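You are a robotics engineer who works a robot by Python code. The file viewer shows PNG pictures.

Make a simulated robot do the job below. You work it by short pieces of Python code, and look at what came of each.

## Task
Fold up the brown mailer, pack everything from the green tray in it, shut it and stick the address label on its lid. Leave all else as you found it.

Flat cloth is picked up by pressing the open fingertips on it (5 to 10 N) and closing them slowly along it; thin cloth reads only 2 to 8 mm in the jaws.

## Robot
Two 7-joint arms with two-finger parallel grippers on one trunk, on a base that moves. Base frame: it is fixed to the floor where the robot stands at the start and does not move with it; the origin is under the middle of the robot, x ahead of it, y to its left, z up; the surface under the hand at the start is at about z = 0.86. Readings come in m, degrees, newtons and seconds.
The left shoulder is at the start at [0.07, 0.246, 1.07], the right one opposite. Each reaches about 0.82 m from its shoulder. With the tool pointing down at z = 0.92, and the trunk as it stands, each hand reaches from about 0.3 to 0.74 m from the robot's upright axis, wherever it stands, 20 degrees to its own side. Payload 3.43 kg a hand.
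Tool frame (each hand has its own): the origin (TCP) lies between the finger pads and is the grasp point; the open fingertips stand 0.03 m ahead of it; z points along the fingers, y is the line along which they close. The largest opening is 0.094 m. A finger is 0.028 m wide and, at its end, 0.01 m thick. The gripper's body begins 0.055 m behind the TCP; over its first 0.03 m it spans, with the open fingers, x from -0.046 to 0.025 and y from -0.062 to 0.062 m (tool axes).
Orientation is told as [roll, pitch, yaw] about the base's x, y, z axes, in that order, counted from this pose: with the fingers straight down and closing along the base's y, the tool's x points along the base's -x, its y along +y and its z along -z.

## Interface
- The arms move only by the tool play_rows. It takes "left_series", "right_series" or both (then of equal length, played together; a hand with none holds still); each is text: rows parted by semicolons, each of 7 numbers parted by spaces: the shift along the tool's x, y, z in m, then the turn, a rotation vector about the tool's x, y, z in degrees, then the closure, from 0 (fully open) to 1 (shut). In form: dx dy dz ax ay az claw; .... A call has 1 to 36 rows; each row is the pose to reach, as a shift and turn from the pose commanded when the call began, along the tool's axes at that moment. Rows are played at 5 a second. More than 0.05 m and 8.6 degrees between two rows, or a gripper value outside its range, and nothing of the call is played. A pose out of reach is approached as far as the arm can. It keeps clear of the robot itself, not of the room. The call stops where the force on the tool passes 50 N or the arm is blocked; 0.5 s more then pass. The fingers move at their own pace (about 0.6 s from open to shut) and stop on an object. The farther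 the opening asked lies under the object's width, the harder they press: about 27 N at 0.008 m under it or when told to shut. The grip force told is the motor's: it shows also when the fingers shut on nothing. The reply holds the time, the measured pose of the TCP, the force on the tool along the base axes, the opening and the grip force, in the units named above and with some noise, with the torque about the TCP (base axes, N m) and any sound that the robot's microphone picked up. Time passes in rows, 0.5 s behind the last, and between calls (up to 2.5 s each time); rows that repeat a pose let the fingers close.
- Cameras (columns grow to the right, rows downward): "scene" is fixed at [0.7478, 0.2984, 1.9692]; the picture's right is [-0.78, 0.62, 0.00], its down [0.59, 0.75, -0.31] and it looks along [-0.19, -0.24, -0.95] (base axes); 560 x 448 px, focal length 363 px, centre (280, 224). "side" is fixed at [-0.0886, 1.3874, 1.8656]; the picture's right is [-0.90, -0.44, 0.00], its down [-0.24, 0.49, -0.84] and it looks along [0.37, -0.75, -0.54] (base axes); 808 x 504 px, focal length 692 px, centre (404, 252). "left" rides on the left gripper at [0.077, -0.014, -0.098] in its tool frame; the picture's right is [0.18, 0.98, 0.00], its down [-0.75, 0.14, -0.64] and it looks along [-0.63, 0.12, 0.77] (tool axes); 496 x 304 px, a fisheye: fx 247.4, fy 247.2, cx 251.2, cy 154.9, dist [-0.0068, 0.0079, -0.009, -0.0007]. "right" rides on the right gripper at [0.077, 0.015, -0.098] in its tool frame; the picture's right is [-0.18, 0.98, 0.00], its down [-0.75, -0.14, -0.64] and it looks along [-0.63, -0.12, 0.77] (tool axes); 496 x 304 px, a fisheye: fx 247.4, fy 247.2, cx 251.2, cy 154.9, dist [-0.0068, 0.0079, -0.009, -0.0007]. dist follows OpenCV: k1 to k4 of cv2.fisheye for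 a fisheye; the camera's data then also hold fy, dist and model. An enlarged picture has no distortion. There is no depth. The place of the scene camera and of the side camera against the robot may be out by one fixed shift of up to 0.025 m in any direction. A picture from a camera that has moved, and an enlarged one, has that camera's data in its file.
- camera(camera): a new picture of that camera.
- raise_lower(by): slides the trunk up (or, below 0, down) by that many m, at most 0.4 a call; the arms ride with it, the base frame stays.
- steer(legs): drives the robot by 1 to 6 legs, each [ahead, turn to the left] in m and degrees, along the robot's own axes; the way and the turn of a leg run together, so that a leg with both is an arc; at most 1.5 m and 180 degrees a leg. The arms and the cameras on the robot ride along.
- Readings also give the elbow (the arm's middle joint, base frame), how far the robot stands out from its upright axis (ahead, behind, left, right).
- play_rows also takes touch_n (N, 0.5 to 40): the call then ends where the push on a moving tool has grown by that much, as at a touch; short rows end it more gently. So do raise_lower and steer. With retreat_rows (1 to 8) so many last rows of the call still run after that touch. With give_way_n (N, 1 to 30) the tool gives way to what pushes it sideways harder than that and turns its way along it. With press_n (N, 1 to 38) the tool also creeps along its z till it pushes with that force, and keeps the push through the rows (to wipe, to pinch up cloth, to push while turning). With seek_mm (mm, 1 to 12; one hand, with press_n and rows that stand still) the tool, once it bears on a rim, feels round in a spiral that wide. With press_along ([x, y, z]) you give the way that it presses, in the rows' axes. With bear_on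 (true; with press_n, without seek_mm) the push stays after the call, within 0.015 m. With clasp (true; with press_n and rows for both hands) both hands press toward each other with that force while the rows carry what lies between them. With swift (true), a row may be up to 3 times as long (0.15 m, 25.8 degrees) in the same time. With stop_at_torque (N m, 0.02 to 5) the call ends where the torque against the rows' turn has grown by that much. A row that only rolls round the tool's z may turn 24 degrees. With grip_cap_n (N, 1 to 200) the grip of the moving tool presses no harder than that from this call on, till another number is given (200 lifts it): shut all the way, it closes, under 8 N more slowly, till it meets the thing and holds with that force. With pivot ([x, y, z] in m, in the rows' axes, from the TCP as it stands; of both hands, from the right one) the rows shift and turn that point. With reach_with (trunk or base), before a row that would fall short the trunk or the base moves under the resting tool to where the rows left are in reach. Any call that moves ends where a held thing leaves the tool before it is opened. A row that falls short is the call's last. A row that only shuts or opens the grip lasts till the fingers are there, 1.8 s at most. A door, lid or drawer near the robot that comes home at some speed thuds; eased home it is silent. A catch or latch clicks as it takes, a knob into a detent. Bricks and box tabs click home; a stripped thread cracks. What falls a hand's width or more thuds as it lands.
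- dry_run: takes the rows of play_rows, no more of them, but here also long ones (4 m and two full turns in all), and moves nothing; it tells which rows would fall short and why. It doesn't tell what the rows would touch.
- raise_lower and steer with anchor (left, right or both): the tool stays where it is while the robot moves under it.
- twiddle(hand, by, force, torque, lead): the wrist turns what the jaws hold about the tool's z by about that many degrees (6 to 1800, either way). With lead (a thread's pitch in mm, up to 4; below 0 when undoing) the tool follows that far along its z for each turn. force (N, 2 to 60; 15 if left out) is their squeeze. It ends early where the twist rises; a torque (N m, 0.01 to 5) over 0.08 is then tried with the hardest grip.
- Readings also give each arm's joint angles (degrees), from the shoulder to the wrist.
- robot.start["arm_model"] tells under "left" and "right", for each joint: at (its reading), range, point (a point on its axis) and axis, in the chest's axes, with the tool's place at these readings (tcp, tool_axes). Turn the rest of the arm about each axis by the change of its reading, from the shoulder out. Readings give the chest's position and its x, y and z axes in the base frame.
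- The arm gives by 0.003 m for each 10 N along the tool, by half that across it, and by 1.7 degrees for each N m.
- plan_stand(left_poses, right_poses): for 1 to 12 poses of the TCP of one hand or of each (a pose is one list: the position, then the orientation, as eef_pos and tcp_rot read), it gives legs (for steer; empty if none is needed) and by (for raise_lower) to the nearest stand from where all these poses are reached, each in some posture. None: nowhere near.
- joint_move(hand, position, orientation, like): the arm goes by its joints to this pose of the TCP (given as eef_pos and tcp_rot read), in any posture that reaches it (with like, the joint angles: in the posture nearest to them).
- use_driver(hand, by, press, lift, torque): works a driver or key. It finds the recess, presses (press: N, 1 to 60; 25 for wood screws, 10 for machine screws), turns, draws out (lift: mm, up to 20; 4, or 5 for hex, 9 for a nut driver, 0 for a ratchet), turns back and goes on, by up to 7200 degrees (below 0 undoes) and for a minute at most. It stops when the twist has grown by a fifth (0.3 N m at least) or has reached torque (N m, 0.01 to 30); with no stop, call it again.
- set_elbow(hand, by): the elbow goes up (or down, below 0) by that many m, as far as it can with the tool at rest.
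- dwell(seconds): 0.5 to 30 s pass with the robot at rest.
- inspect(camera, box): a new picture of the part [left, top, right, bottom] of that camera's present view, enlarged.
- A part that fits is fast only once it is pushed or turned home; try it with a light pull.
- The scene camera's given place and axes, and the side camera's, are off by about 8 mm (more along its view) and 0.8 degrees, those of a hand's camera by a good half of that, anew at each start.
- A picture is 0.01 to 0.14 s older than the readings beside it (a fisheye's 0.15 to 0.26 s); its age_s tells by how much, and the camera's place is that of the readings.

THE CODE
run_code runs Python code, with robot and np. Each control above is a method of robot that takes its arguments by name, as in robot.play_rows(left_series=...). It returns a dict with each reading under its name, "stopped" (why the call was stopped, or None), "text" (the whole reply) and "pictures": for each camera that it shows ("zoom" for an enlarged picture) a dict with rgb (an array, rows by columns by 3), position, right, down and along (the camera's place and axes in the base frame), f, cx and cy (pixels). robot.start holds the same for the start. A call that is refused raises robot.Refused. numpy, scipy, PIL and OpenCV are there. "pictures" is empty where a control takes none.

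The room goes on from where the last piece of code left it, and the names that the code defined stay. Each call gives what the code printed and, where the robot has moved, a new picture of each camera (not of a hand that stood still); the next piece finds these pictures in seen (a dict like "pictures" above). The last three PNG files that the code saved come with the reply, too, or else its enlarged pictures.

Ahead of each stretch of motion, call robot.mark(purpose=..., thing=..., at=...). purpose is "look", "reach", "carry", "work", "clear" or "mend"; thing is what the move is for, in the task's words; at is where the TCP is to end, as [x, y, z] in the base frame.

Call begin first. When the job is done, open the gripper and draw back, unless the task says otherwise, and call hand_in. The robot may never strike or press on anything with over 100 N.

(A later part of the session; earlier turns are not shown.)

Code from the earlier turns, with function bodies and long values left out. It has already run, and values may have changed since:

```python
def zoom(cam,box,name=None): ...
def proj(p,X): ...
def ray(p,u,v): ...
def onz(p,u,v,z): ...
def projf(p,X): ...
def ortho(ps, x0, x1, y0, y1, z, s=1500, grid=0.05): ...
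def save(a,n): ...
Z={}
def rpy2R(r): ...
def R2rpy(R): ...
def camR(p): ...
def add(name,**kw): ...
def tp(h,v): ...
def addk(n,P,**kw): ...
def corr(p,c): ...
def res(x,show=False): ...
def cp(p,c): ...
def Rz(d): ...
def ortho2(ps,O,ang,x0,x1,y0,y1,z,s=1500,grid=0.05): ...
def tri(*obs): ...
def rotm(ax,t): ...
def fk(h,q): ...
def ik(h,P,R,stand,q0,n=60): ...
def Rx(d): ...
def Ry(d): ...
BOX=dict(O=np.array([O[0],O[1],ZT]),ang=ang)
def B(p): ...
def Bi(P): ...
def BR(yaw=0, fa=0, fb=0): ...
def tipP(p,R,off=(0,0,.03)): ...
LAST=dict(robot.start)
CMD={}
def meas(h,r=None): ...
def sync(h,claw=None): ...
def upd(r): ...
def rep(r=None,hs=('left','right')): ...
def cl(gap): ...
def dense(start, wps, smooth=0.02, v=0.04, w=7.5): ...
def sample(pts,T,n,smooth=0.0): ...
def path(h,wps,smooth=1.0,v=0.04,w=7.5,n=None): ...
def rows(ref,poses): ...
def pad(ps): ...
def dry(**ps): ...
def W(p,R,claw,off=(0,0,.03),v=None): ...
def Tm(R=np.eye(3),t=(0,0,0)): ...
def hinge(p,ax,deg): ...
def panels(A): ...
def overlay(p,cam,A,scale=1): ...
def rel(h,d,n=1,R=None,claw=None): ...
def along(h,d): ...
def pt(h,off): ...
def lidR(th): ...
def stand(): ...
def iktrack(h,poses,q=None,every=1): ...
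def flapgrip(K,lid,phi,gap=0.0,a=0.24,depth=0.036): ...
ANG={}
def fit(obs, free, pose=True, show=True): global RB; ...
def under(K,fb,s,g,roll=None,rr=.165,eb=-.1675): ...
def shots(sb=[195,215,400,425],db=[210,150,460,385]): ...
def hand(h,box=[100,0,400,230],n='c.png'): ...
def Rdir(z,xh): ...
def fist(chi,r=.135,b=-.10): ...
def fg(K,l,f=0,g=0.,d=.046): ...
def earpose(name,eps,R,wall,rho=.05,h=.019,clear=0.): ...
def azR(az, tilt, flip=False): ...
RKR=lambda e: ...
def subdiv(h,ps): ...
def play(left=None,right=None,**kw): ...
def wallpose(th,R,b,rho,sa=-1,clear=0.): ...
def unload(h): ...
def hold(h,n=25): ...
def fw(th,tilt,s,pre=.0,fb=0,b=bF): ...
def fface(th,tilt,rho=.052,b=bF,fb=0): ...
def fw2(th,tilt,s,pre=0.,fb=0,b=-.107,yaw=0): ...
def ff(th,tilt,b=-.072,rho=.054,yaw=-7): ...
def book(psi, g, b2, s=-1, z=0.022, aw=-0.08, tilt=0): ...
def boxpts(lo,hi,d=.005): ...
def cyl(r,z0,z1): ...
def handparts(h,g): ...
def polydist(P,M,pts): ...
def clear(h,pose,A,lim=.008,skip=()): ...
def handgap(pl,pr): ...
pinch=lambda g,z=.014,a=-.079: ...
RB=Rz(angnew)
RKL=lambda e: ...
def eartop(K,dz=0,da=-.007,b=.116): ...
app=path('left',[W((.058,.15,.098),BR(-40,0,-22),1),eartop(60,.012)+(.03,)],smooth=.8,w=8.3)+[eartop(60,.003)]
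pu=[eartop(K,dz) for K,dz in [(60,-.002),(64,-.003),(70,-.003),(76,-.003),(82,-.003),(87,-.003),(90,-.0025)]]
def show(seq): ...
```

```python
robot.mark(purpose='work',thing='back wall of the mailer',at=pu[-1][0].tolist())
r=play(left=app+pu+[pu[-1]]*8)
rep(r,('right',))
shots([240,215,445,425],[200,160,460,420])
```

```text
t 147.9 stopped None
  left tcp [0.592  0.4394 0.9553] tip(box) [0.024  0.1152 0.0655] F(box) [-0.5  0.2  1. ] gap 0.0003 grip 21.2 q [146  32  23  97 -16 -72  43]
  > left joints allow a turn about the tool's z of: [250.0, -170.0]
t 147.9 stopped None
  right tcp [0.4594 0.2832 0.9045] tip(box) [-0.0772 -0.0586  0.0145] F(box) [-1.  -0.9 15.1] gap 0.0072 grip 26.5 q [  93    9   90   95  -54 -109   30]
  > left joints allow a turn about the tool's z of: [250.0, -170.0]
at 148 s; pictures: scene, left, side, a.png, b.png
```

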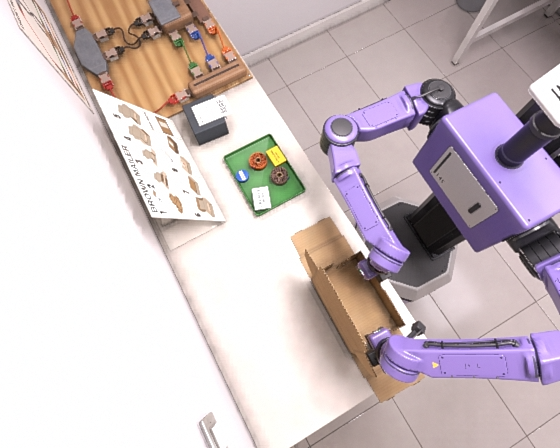

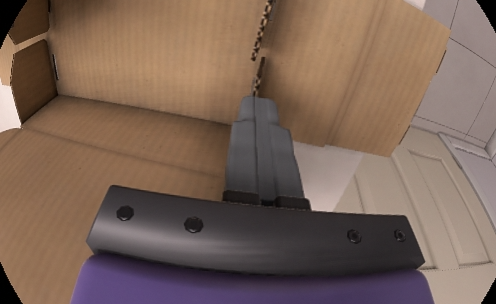

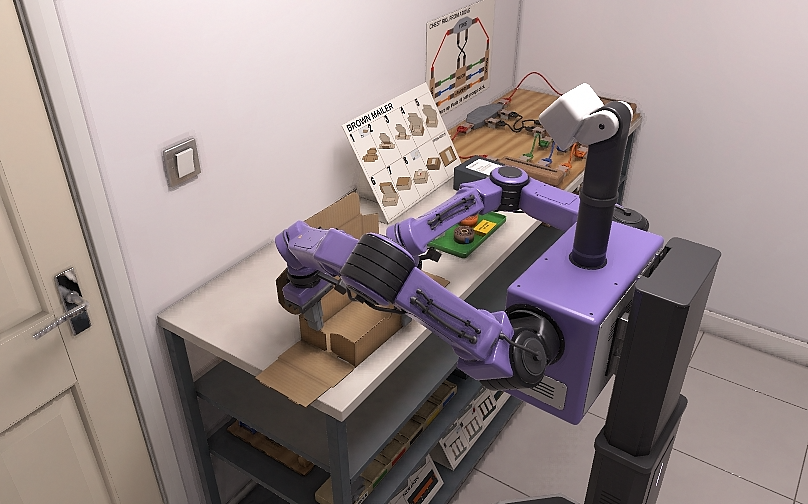

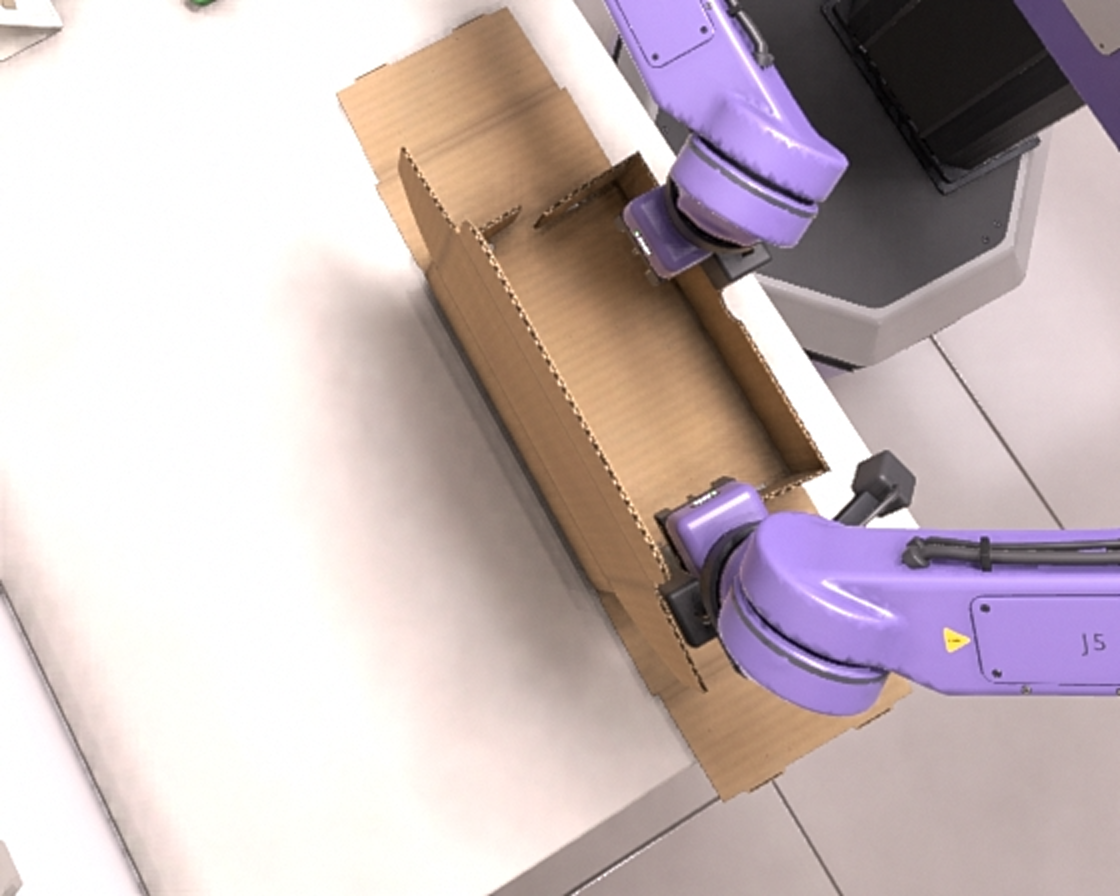

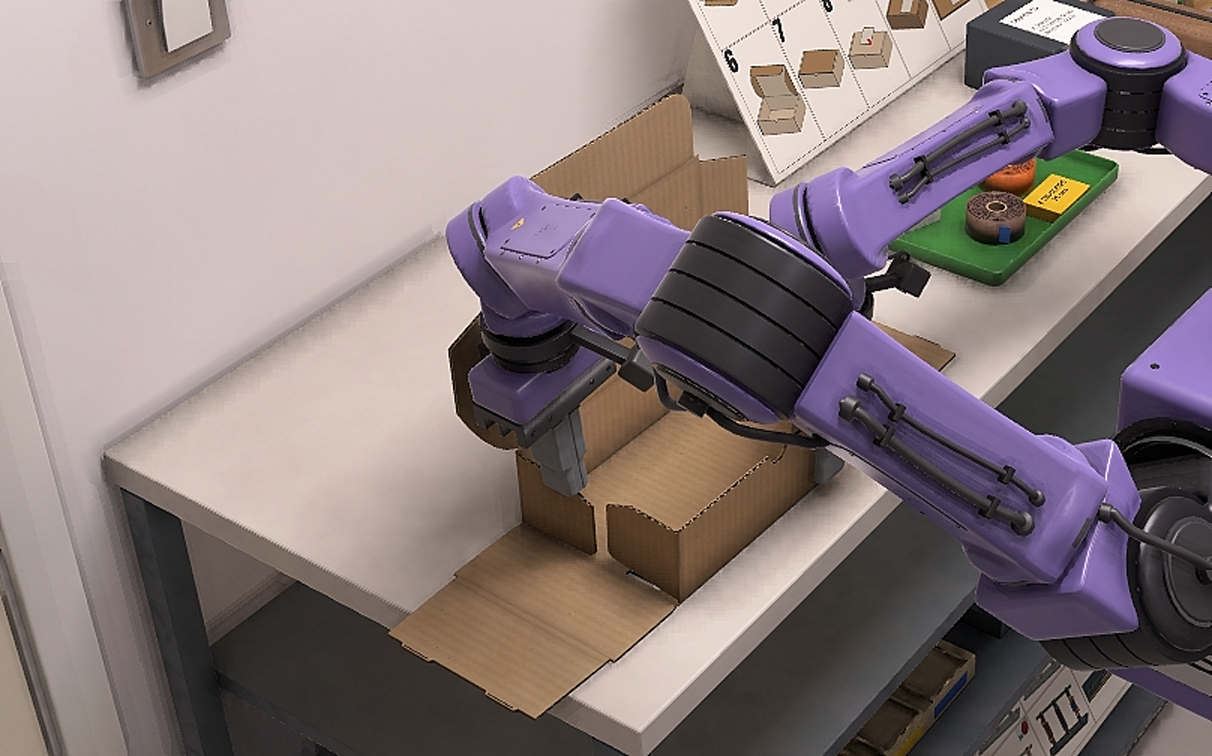

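```python
def sidecfg(S,phi,s):
    # point on the pushed face of the inner wall, s from its hinge, in (|b|,z)
    u=lambda t:np.array([np.cos(np.radians(t)),np.sin(np.radians(t))])
    H1=np.array([.118,.0015])+.071*u(S); H2=H1+.006*u(S+phi/2)
    return H2+s*u(S+phi)+.0015*u(S+phi-90)
def sidepose(S,phi,s,th,g,sg=1,a=0.,corner='out',bite=0,yaw=0):
    # sg=+1 left flap, -1 right flap ; th tilt with tips toward the box middle
    c=sidecfg(S,phi,s); R=BR(yaw,0,-sg*th); ys=np.sign((RB.T@R[:,1])[1])*sg
    off=(0,-ys*(g/2+(.01 if corner=='out' else 0)),.03-bite)
    return W((a,sg*c[0],c[1]),R,cl(g),off)
def show(seq,h='left',As=None,lim=.008,skip=()):
    for i,p in enumerate(seq):
        tip=Bi(p[0]+p[1]@np.array([0,0,.03])); zb=RB.T@p[1][:,2]
        print(i,tip.round(4), 'z',zb.round(2),'g%.3f'%(.094*(1-p[2])), clear(h,p,ANG if As is None else As[i],lim,skip))
ANG['K']=85
th0=52
cfg=[(0,0,.067,th0,0,'out',.02),(5,8,.067,th0,0,'out',.02),(15,14,.067,th0-2,0,'out',.02),(28,16,.047,th0-6,0,'out',0),(45,16,.046,42,0,'out',0),(65,16,.045,36,0,'out',0),(85,18,.045,30,0,'out',0),(90,35,.046,25,.012,'out',0),(90,55,.05,21,.04,'out',0),(90,70,.054,20,.054,'out',0)]
ps=[sidepose(S,f,s,th,g,corner=c,bite=b) for S,f,s,th,g,c,b in cfg]
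As=[dict(ANG,SL=S,PL=f/2,IL=f/2) for S,f,*_ in cfg]
show(ps,As=As)
pre=[W((.022,.122,.088),BR(0,0,-10),1),W((.005,.22,.06),BR(0,0,-35),1),W((0,.283,.012),BR(0,0,-th0),1)]
seq=path('left',pre+[(ps[0][0]+RB@[0,.014,-.008],ps[0][1],1),(ps[0][0]+RB@[0,0,-.006],ps[0][1],1)]+ps)
dry(left=seq); print([round(handgap(p,CMD['right']),3) for p in ps])
```

```text
0 [-0.      0.2524 -0.0202] z [ 0.   -0.79 -0.62] g0.000 tip+/table -28, tip-/table -20, tip-/IL 1, fin+/table -17, fin-/table -4, fin-/IL 4, body/table -15
1 [-0.      0.2507  0.002 ] z [ 0.   -0.79 -0.62] g0.000 tip+/table -6, tip-/table 2, tip-/IL 1, fin+/table 5, fin-/IL 5, body/table 7
2 [0.     0.2426 0.0328] z [ 0.   -0.77 -0.64] g0.000 tip-/IL 0, fin-/IL 6
3 [0.     0.2273 0.0627] z [ 0.   -0.72 -0.69] g0.000 tip-/IL 0, fin-/IL 6
4 [-0.      0.2029  0.0893] z [ 0.   -0.67 -0.74] g0.000 tip-/IL 0, fin-/IL 6
5 [0.     0.1664 0.1099] z [ 0.   -0.59 -0.81] g0.000 tip-/IL 0, fin-/IL 8
6 [-0.      0.1238  0.1174] z [-0.   -0.5  -0.87] g0.000 tip+/IL 7, tip-/IL 0
7 [0.     0.1055 0.11  ] z [-0.   -0.42 -0.91] g0.012 tip-/IL 0
8 [0.     0.1031 0.097 ] z [-0.   -0.36 -0.93] g0.040 tip-/IL 0
9 [0.     0.0991 0.0846] z [ 0.   -0.34 -0.94] g0.054 tip+/SL 6, tip-/IL 0
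dry n 16 every row is in reach
[np.float64(0.284), np.float64(0.274), np.float64(0.257), np.float64(0.237), np.float64(0.211), np.float64(0.175), np.float64(0.124), np.float64(0.099), np.float64(0.09), np.float64(0.085)]
at 148 s; pictures: scene, side
```

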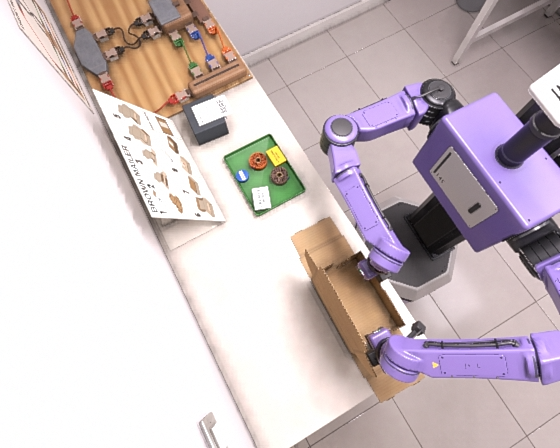

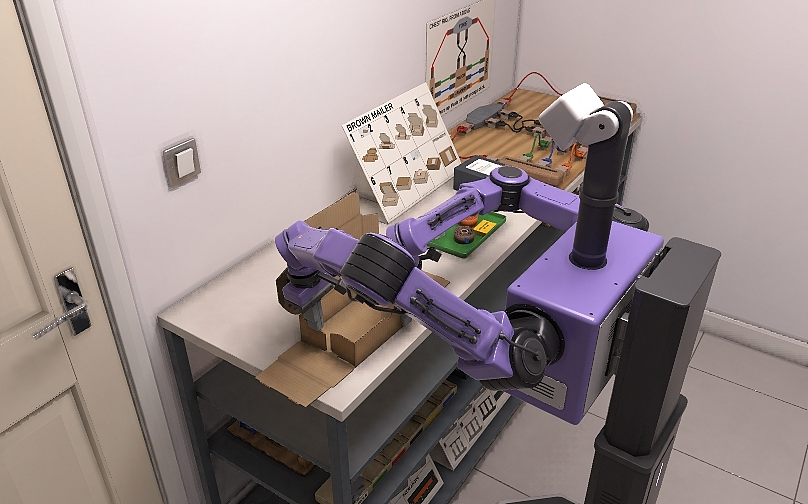

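```python
pre=[W((.024,.118,.09),BR(0,0,-10),1,v=.02),W((.008,.22,.07),BR(0,0,-35),1),W((0,.286,.018),BR(0,0,-th0),1),W((0,.281,-.014),BR(0,0,-th0),1,v=.025)]
seq=path('left',pre,smooth=.7); show(seq)
robot.mark(purpose='reach',thing='left side flap of the mailer',at=seq[-1][0].tolist())
r=play(left=seq)
shots([240,215,445,425],[200,160,460,420]); hand('left',[60,0,420,230])
```

```text
0 [0.0234 0.1186 0.0802] z [ 0.   -0.16 -0.99] g0.000 
1 [0.0215 0.1339 0.0859] z [ 0.   -0.24 -0.97] g0.000 
2 [0.0172 0.1612 0.0808] z [ 0.   -0.35 -0.94] g0.000 
3 [0.0128 0.1894 0.0754] z [ 0.   -0.46 -0.89] g0.000 
4 [0.0086 0.2174 0.0674] z [-0.   -0.57 -0.82] g0.000 
5 [0.0051 0.244  0.0507] z [ 0.   -0.66 -0.75] g0.000 
6 [0.002  0.2695 0.0301] z [ 0.   -0.74 -0.67] g0.000 
7 [0.0002 0.2826 0.0086] z [-0.   -0.78 -0.62] g0.000 tip+/table 1
8 [ 0.     0.281 -0.014] z [ 0.   -0.79 -0.62] g0.000 tip+/table -22, tip-/table -14, fin+/table -11, fin-/table 2, body/table -9
t 150.2 stopped None
  left tcp [0.6037 0.6279 0.8662] tip(box) [ 0.0014  0.2826 -0.0123] F(box) [-0.8  0.7 -0.8] gap 0.0003 grip 21.0 q [120  64  27  67  20 -98   3]
  > left joints allow a turn about the tool's z of: [190.0, -190.0]
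at 150 s; pictures: scene, left, side, a.png, b.png, c.png
```

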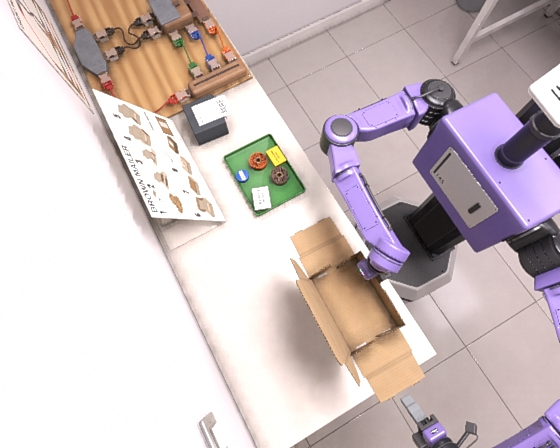

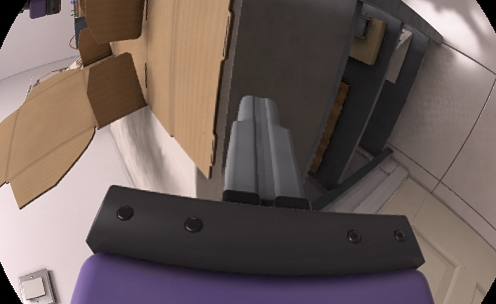

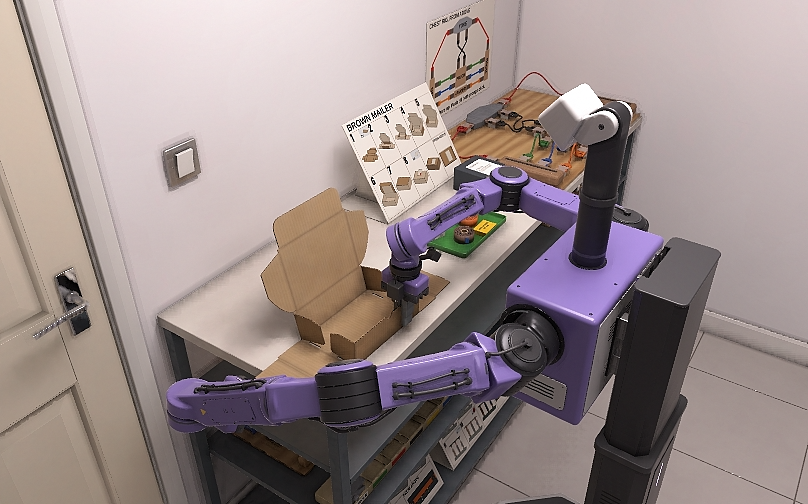

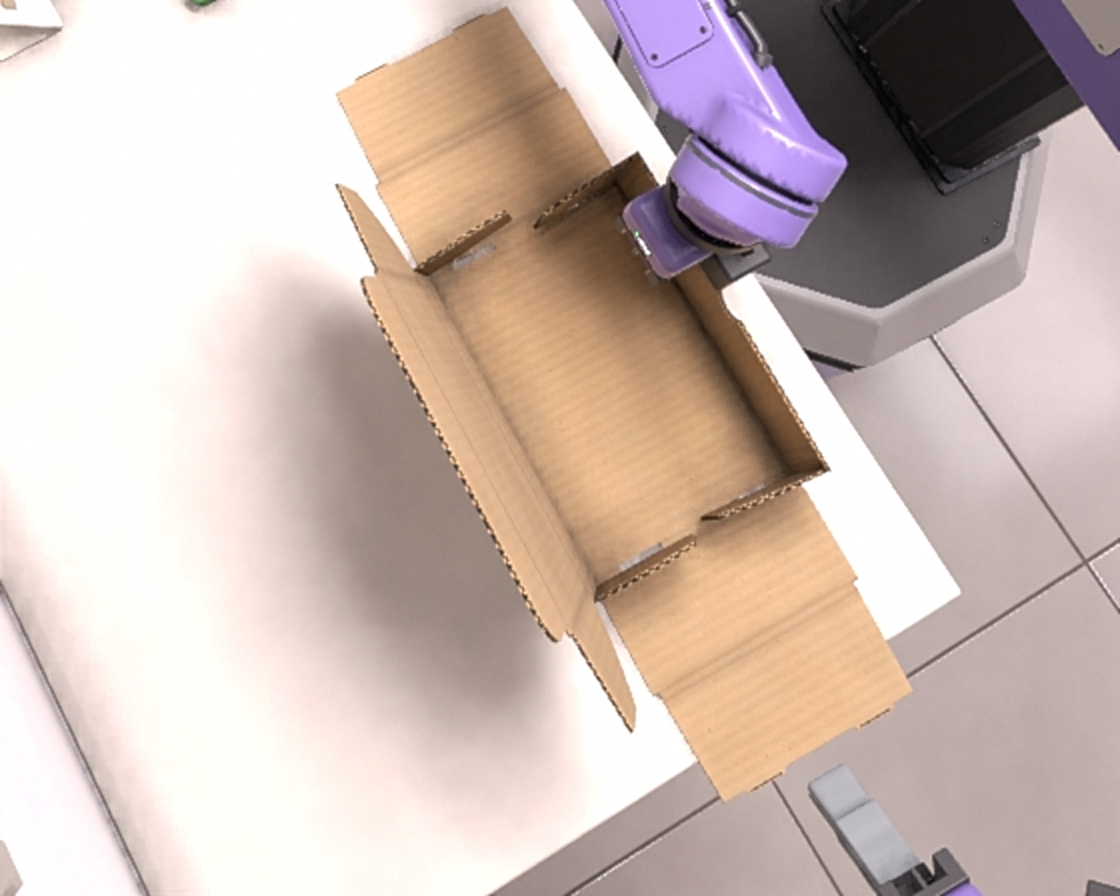

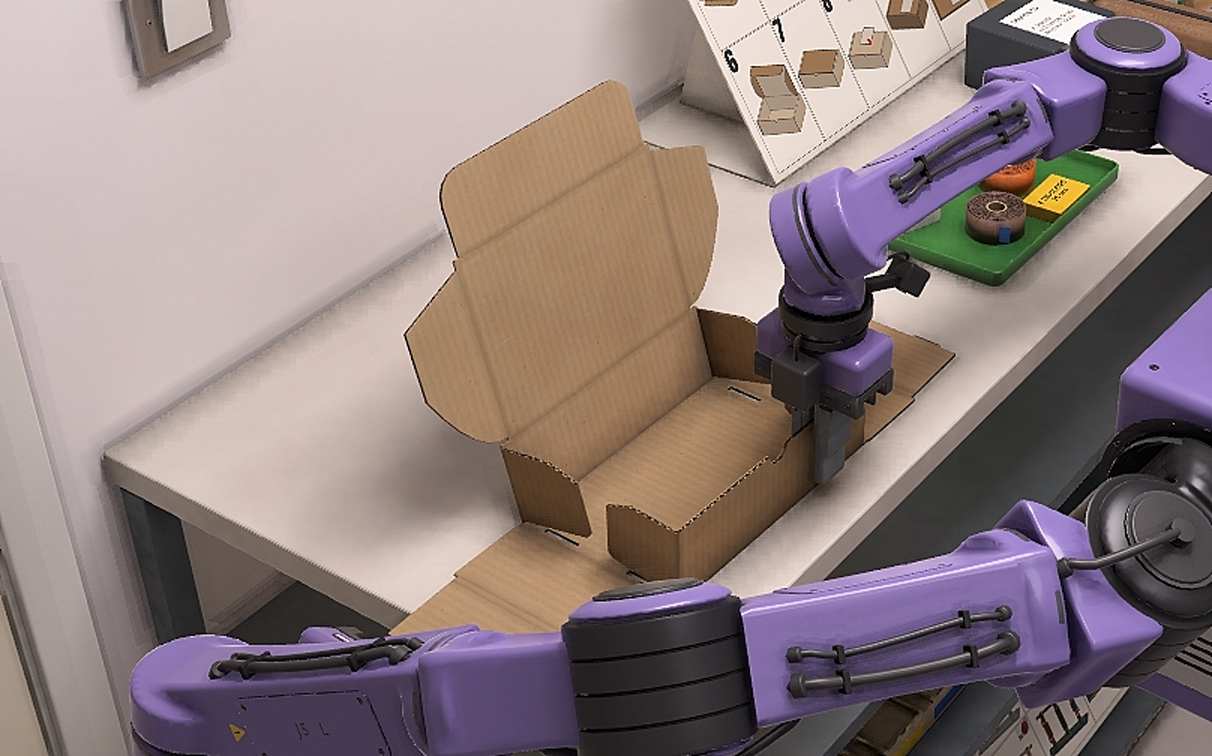

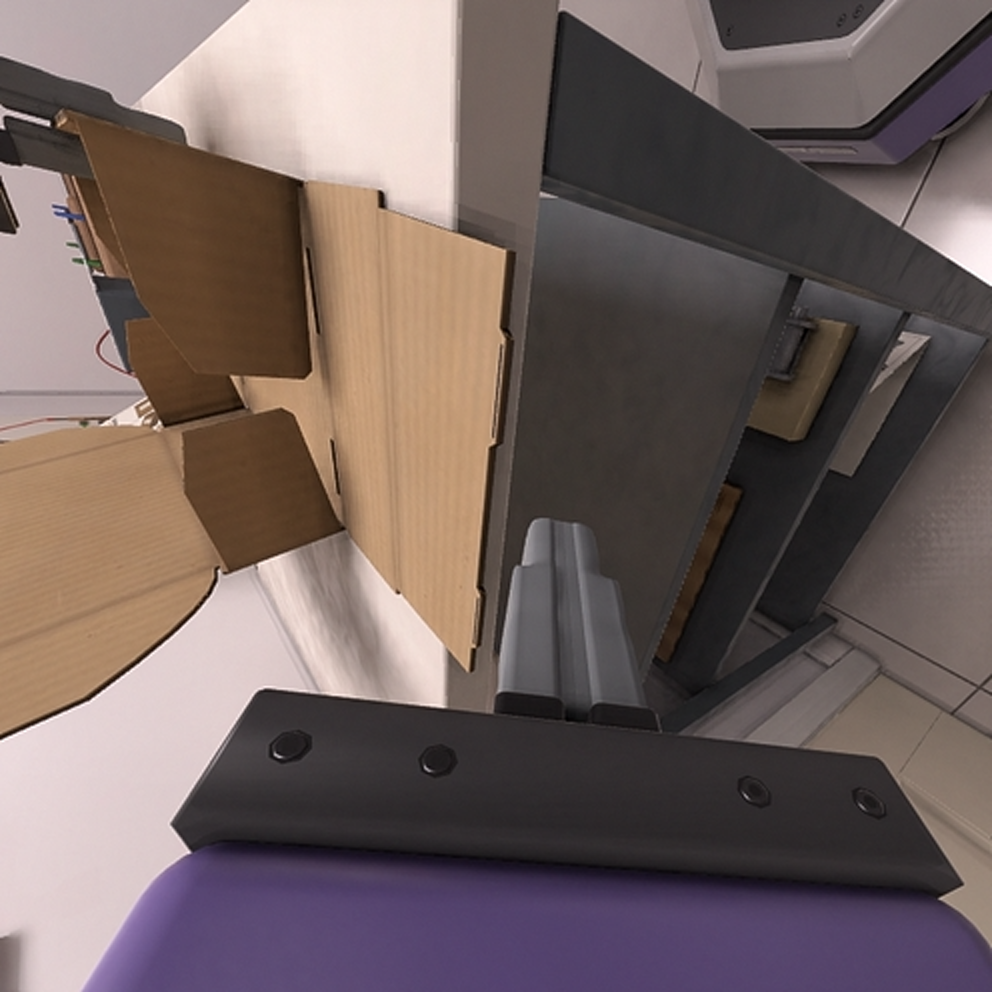

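```python
ANG['K']=74
fit([(Z['a'],'scene',2,[('IL',-.071,.262,910,692),('IL',.071,.262,724,798),('IR',-.071,-.262,507,8),('IR',.071,-.262,338,93),('K',.146,.115,596,600),('K',.146,-.115,417,270),('F',-.146,.116,828,469),('F',-.146,-.116,639,154),('dL',.269,.168,633,730),('dR',.269,-.168,337,185)]),
 (Z['b'],'side',1.5,[('K',.146,.115,502,447),('dL',.269,.168,405,335),('dR',.269,-.168,703,146),('F',-.146,.116,678,531),('IR',-.071,-.262,955,355)]),
 (Z['l'],'left',2,[('IL',-.071,.262,506,252),('IL',.071,.262,470,670),('K',.146,.115,222,572),('SL',-.078,.189,380,191)])],['K','lid','F'])
save(overlay(Z['l'],'left',ANG,2),'c.png'); save(overlay(Z['a'],'scene',ANG,2),'a.png')
```

```text
O [0.5462 0.3271 0.86  ] ang -10.11 {'K': np.float64(78.2), 'lid': np.float64(-3.6), 'dR': np.float64(0.6), 'dL': np.float64(1.7), 'eKL': np.float64(91.1), 'eKR': np.float64(86.0), 'T': 0, 'F': np.float64(88.8), 'eFR': np.float64(95.3), 'eFL': np.float64(95.0)}
res mm [4.6 2.  2.5 1.4 0.7 1.  1.7 2.9 2.2 1.8 1.8 0.3 2.1 0.6 1.5 2.2 4.4 2.1 0.9]
at 150 s; pictures: c.png, a.png
```

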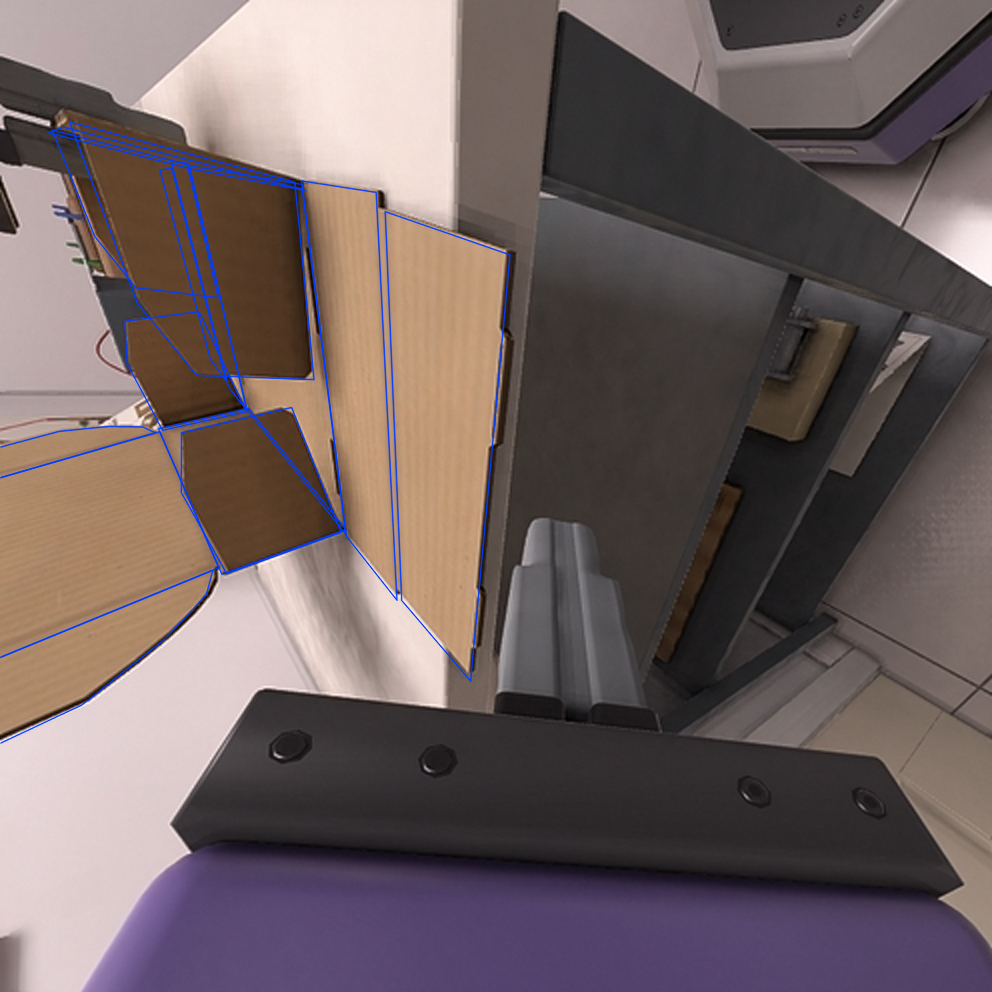

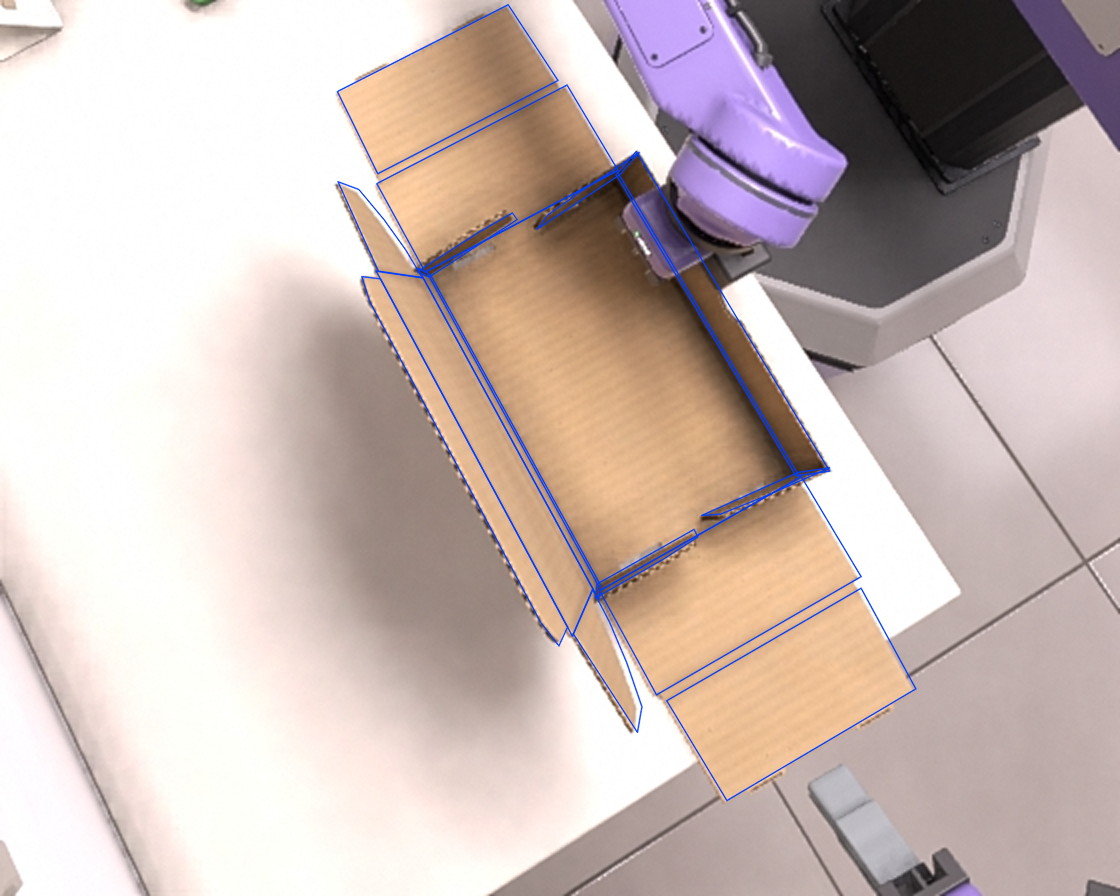

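```python
ps=[sidepose(S,f,s,th,g,corner=c,bite=b) for S,f,s,th,g,c,b in cfg]
wp=[(ps[0][0]+RB@[0,.010,-.008],ps[0][1],1,.015),(ps[0][0]+RB@[0,0,-.004],ps[0][1],1,.012)]+[p+(.017,) for p in ps[1:7]]+[p+(.009,) for p in ps[7:]]
seq=path('left',wp,smooth=.4); show(seq)
robot.mark(purpose='work',thing='left side flap of the mailer',at=seq[-1][0].tolist())
r=play(left=seq+[seq[-1]]*2); rep(r,('right',))
shots([240,215,445,425],[200,160,460,420]); hand('left',[60,0,420,230])
```

```text
0 [ 0.0009  0.2692 -0.023 ] z [-0.   -0.79 -0.62] g0.000 tip+/table -31, tip-/table -23, fin+/table -20, fin-/table -7, body/table -18
1 [-0.      0.2577 -0.0263] z [ 0.   -0.79 -0.62] g0.000 tip+/table -34, tip-/table -26, fin+/table -23, fin-/table -10, fin-/IL 6, body/table -21
2 [ 0.      0.2518 -0.0154] z [ 0.   -0.79 -0.62] g0.000 tip+/table -23, tip+/IL 6, tip-/table -15, tip-/IL 0, fin+/table -12, fin-/table 1, fin-/IL 7, body/table -10
3 [0.     0.2504 0.0014] z [ 0.   -0.79 -0.62] g0.000 tip+/table -6, tip+/IL 0, tip-/table 1, tip-/IL 0, fin+/table 5, body/table 7
4 [0.     0.2466 0.0174] z [ 0.   -0.78 -0.63] g0.000 tip+/IL 7
5 [0.     0.242  0.0331] z [ 0.   -0.76 -0.64] g0.000 
6 [0.     0.2351 0.0475] z [ 0.   -0.74 -0.67] g0.000 
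7 [-0.      0.2275  0.0615] z [ 0.   -0.72 -0.69] g0.000 
8 [-0.      0.2172  0.0737] z [-0.   -0.7  -0.72] g0.000 
9 [0.     0.2064 0.0854] z [-0.   -0.68 -0.74] g0.000 
10 [0.     0.1936 0.0945] z [ 0.   -0.65 -0.76] g0.000 
11 [0.     0.1799 0.1022] z [-0.   -0.62 -0.79] g0.000 
12 [0.     0.1659 0.1094] z [ 0.   -0.59 -0.81] g0.000 
13 [-0.      0.1505  0.1127] z [-0.   -0.56 -0.83] g0.000 
14 [0.     0.1349 0.1154] z [-0.   -0.52 -0.85] g0.000 
15 [0.     0.1217 0.1164] z [-0.   -0.49 -0.87] g0.001 
16 [0.     0.114  0.1134] z [-0.   -0.46 -0.89] g0.006 
17 [0.     0.1068 0.1099] z [ 0.   -0.43 -0.9 ] g0.011 
18 [-0.      0.1041  0.1019] z [ 0.   -0.38 -0.92] g0.029 
19 [-0.      0.1019  0.0932] z [-0.   -0.35 -0.94] g0.044 
20 [-0.      0.0991  0.0846] z [ 0.   -0.34 -0.94] g0.054 
t 154.9 stopped None
  left tcp [0.5663 0.4327 0.9764] tip(box) [0.0013 0.0972 0.0882] F(box) [ 0.1 -0.4  3.7] gap 0.0543 grip 1.4 q [150  42  25 102 -11 -73  40]
  > left joints allow a turn about the tool's z of: [240.0, -180.0]
t 154.9 stopped None
  right tcp [0.4594 0.2832 0.9045] tip(box) [-0.0765 -0.0581  0.0145] F(box) [-0.1 -0.5 14.9] gap 0.0072 grip 26.6 q [  93    9   90   95  -54 -109   30]
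  > left joints allow a turn about the tool's z of: [240.0, -180.0]
at 155 s; pictures: scene, left, side, a.png, b.png, c.png
```

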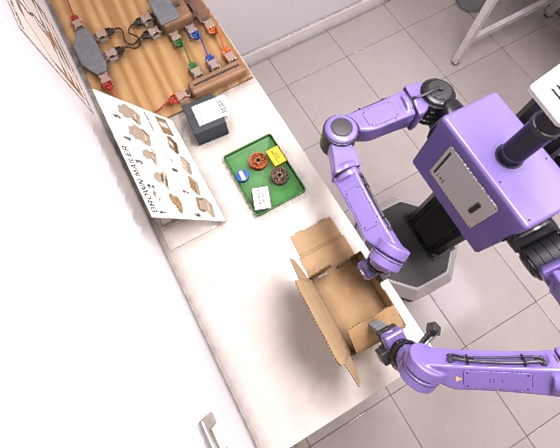

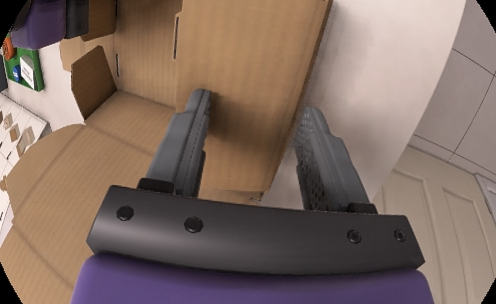

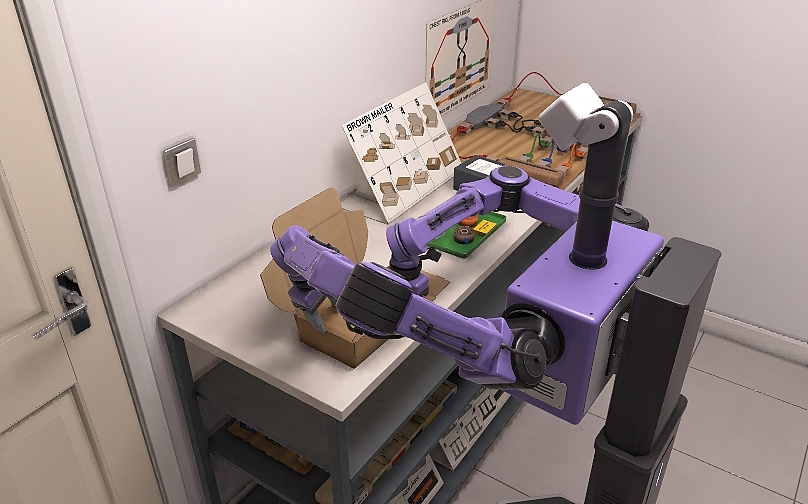

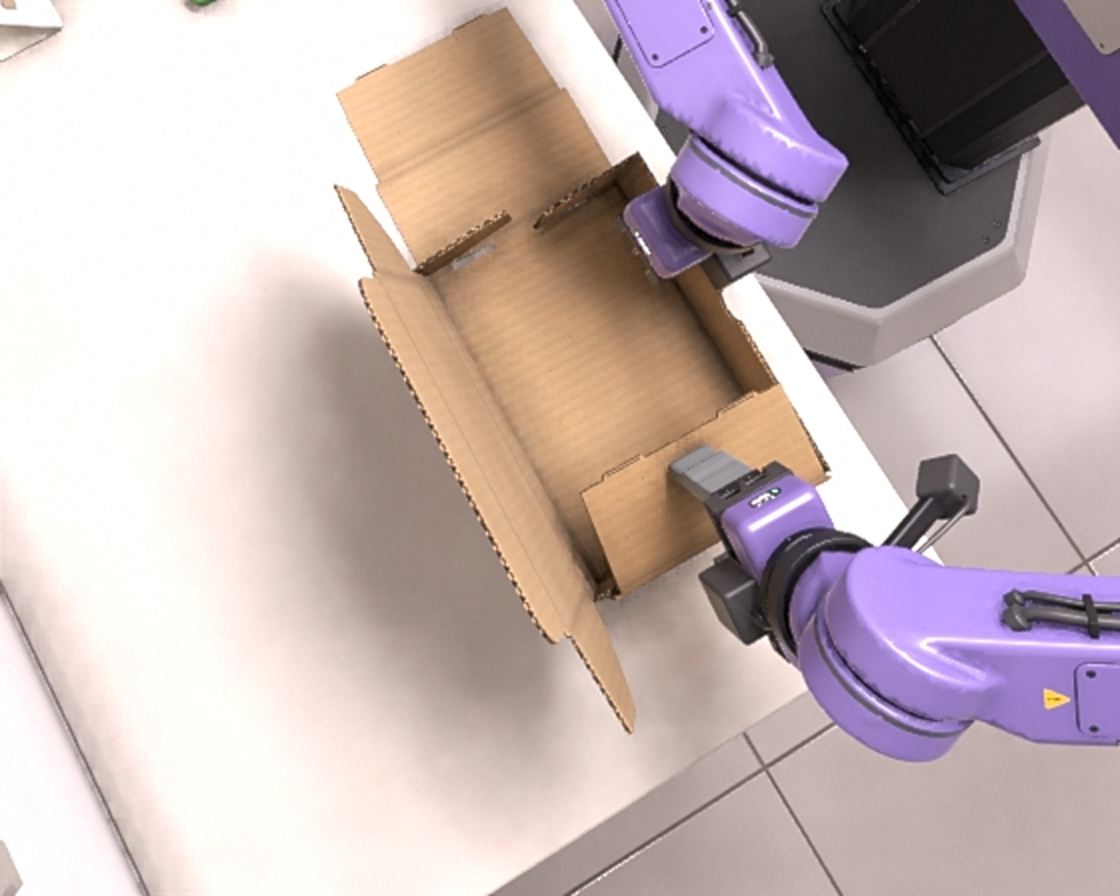

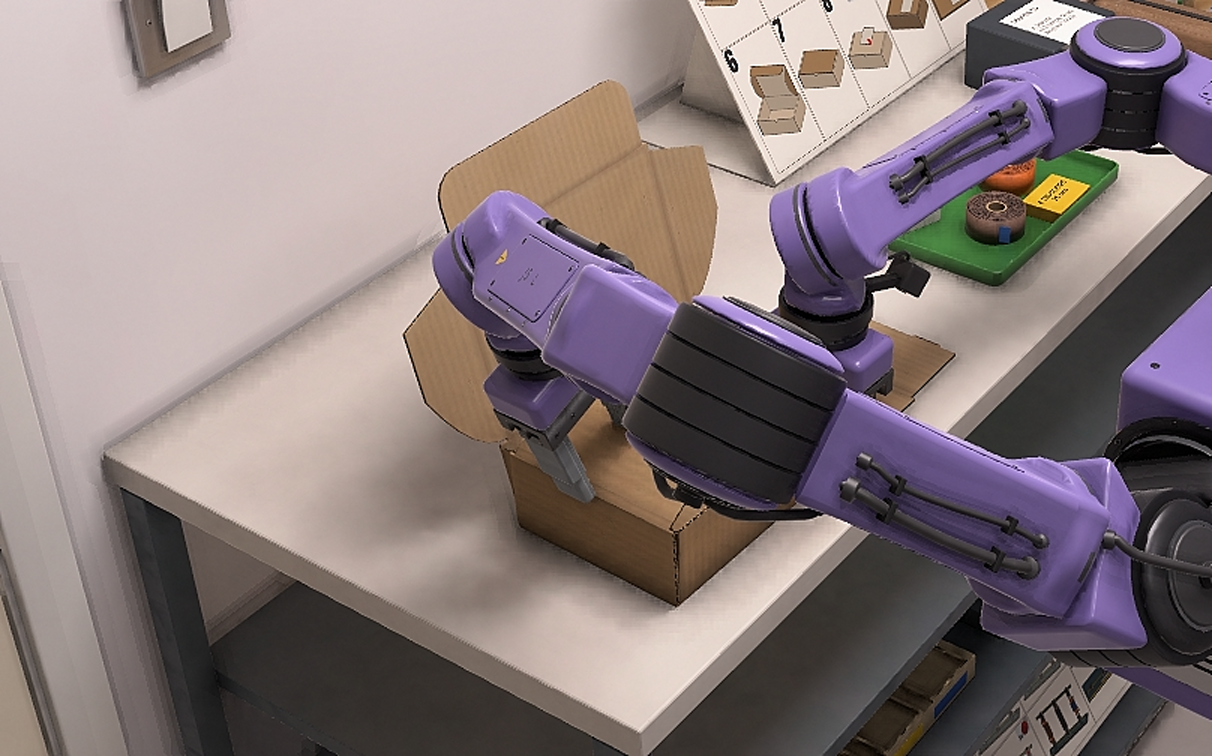

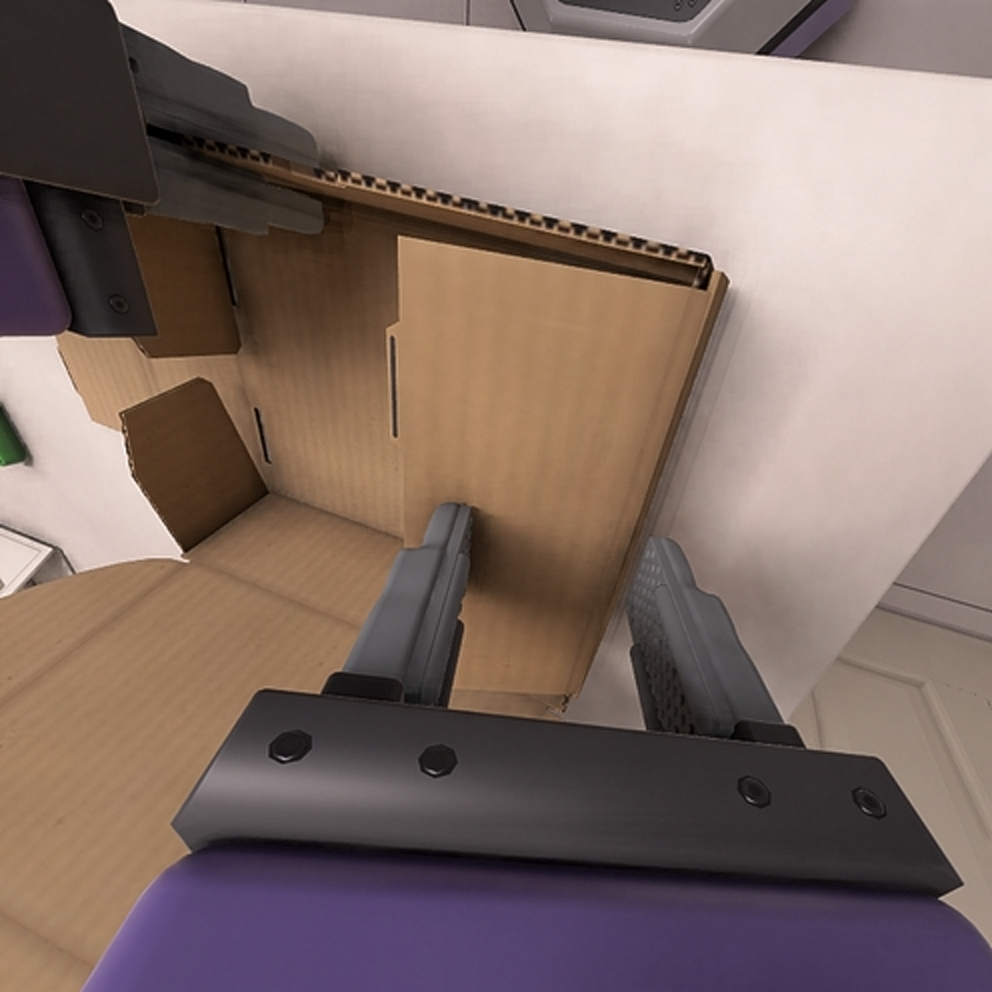

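```python
ANG.update(SL=90,PL=35,IL=35)
fit([(Z['a'],'scene',2,[('IL',-.071,.262,779,384),('IL',.071,.262,583,492),('IR',-.071,-.262,507,8),('IR',.071,-.262,338,93),('K',.146,-.115,417,270),('F',-.146,-.116,639,154),('dL',.269,.168,631,730),('dR',.269,-.168,335,186)]),
 (Z['b'],'side',1.5,[('K',.146,.115,500,447),('dL',.269,.168,403,335),('dR',.269,-.168,703,146),('IR',-.071,-.262,955,355),('SL',-.078,.118,676,603),('SL',.078,.118,521,528),('SL',-.078,.189,674,533)]),
 (Z['l'],'left',2,[('IL',-.071,.262,399,238),('IL',-.074,.195,700,290),('SL',-.078,.189,712,270),('SL',.078,.189,573,695),('base',.077,-.118,268,494)])],['K','lid','SL','PL','IL'])
save(overlay(Z['l'],'left',ANG,2),'c.png')
P,R=meas('left'); g=LAST['left_finger_gap']
print(Bi(P+R@[0,g/2,.03]),Bi(P+R@[0,-g/2,.03]))
```

```text
O [0.5462 0.3285 0.86  ] ang -10.13 {'K': np.float64(77.4), 'lid': np.float64(-2.8), 'dR': np.float64(0.6), 'dL': np.float64(1.7), 'eKL': np.float64(91.1), 'eKR': np.float64(86.0), 'T': 0, 'F': np.float64(88.8), 'eFR': np.float64(95.3), 'eFL': np.float64(95.0), 'SL': np.float64(91.6), 'PL': np.float64(18.1), 'IL': np.float64(46.3)}
res mm [3.2 0.5 2.  0.2 0.9 1.4 4.5 0.9 1.6 0.7 2.7 0.6 3.6 2.5 3.  0.9 0.9 1.6 4.5 0.8]
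[0.0014 0.1212 0.0789] [0.0016 0.0703 0.0976]
at 155 s; pictures: c.png
```

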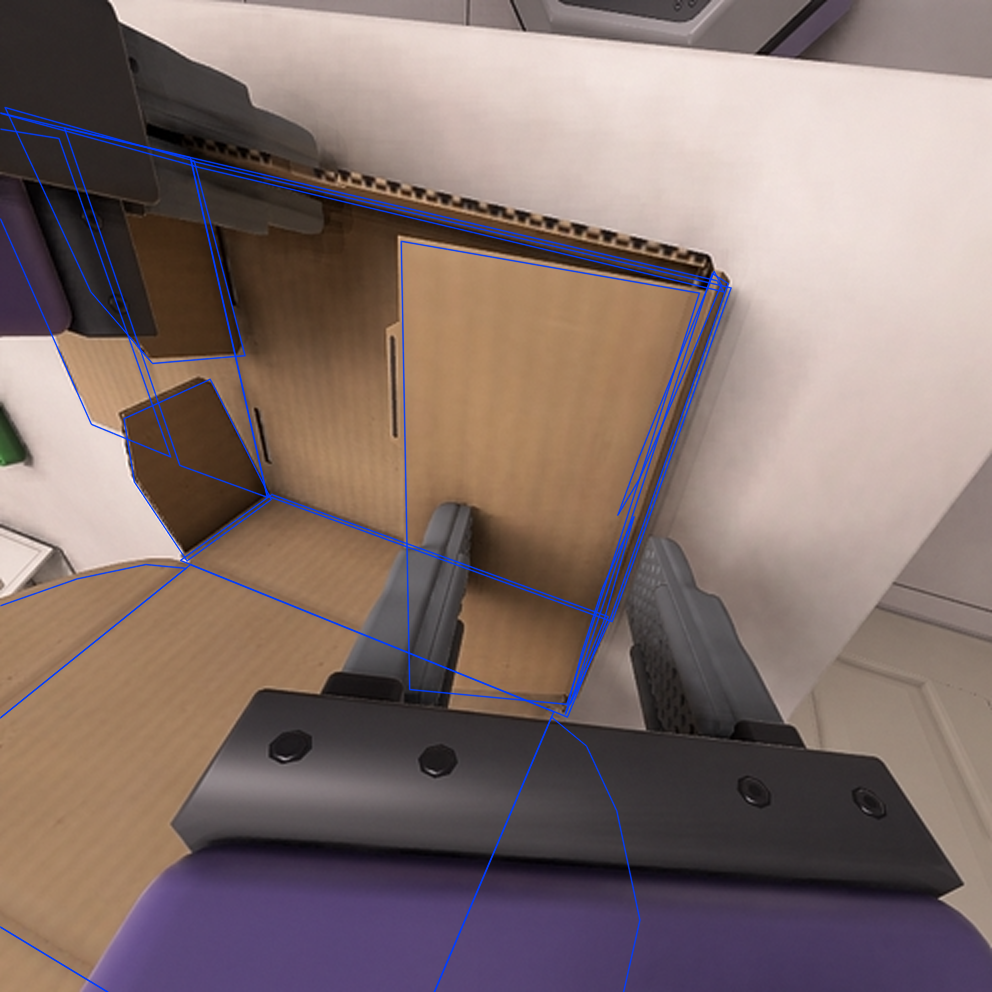

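```python
def forkpose(bo,zo,th,g,sg=1,a=0.,yaw=0,claw=None):
    R=BR(yaw,0,-sg*th); ys=np.sign((RB.T@R[:,1])[1])*sg
    return W((a,sg*bo,zo),R,cl(g) if claw is None else claw,(0,ys*g/2,.03))
fk_=[(.1235,.070,20,.054),(.1235,.060,20,.054),(.1225,.053,18.5,.054),(.122,.046,17,.054),(.122,.040,15,.054),(.122,.034,13,.050),(.122,.030,10.5,.044),(.1215,.027,8,.038),(.1215,.025,5.5,.030),(.121,.024,3,.022),(.1205,.023,1,.015)]
seq=[forkpose(*x) for x in fk_]+[forkpose(.1197,.022,0,.009)]+[forkpose(.1197,.022,0,.009,claw=1)]*3
robot.mark(purpose='work',thing='left inner wall of the mailer',at=seq[-1][0].tolist())
r=play(left=seq); rep(r,('right',))
shots([240,215,445,425],[200,160,460,420]); hand('left',[60,0,420,230])
```

```text
t 157.6 stopped stopped in row 12 (left hand): the force on the tool passed its limit at 51 N (the readings are from after the stop); the commanded pose is now the measured one
  left tcp [0.5685 0.4314 0.9393] tip(box) [0.0041 0.1013 0.0496] F(box) [0.2 0.3 8.7] gap 0.0405 grip 25.8 q [148  32  22 104 -19 -67  45]
  > left joints allow a turn about the tool's z of: [250.0, -180.0]
  > stops so far: 1, the hardest at 51 N
  > stopped in row 12 (left hand): the force on the tool passed its limit at 51 N (the readings are from after the stop); the commanded pose is now the measured one
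t 157.6 stopped stopped in row 12 (left hand): the force on the tool passed its limit at 51 N (the readings are from after the stop); the commanded pose is now the measured one
  right tcp [0.462  0.2885 0.9044] tip(box) [-0.0742 -0.054   0.0144] F(box) [1.4 1.6 3.9] gap 0.0069 grip 26.8 q [  94    9   90   95  -54 -109   30]
  > left joints allow a turn about the tool's z of: [250.0, -180.0]
  > stops so far: 1, the hardest at 51 N
  > stopped in row 12 (left hand): the force on the tool passed its limit at 51 N (the readings are from after the stop); the commanded pose is now the measured one
at 158 s; hardest force stop 51 N; pictures: scene, right, left, side, a.png, b.png, c.png
```

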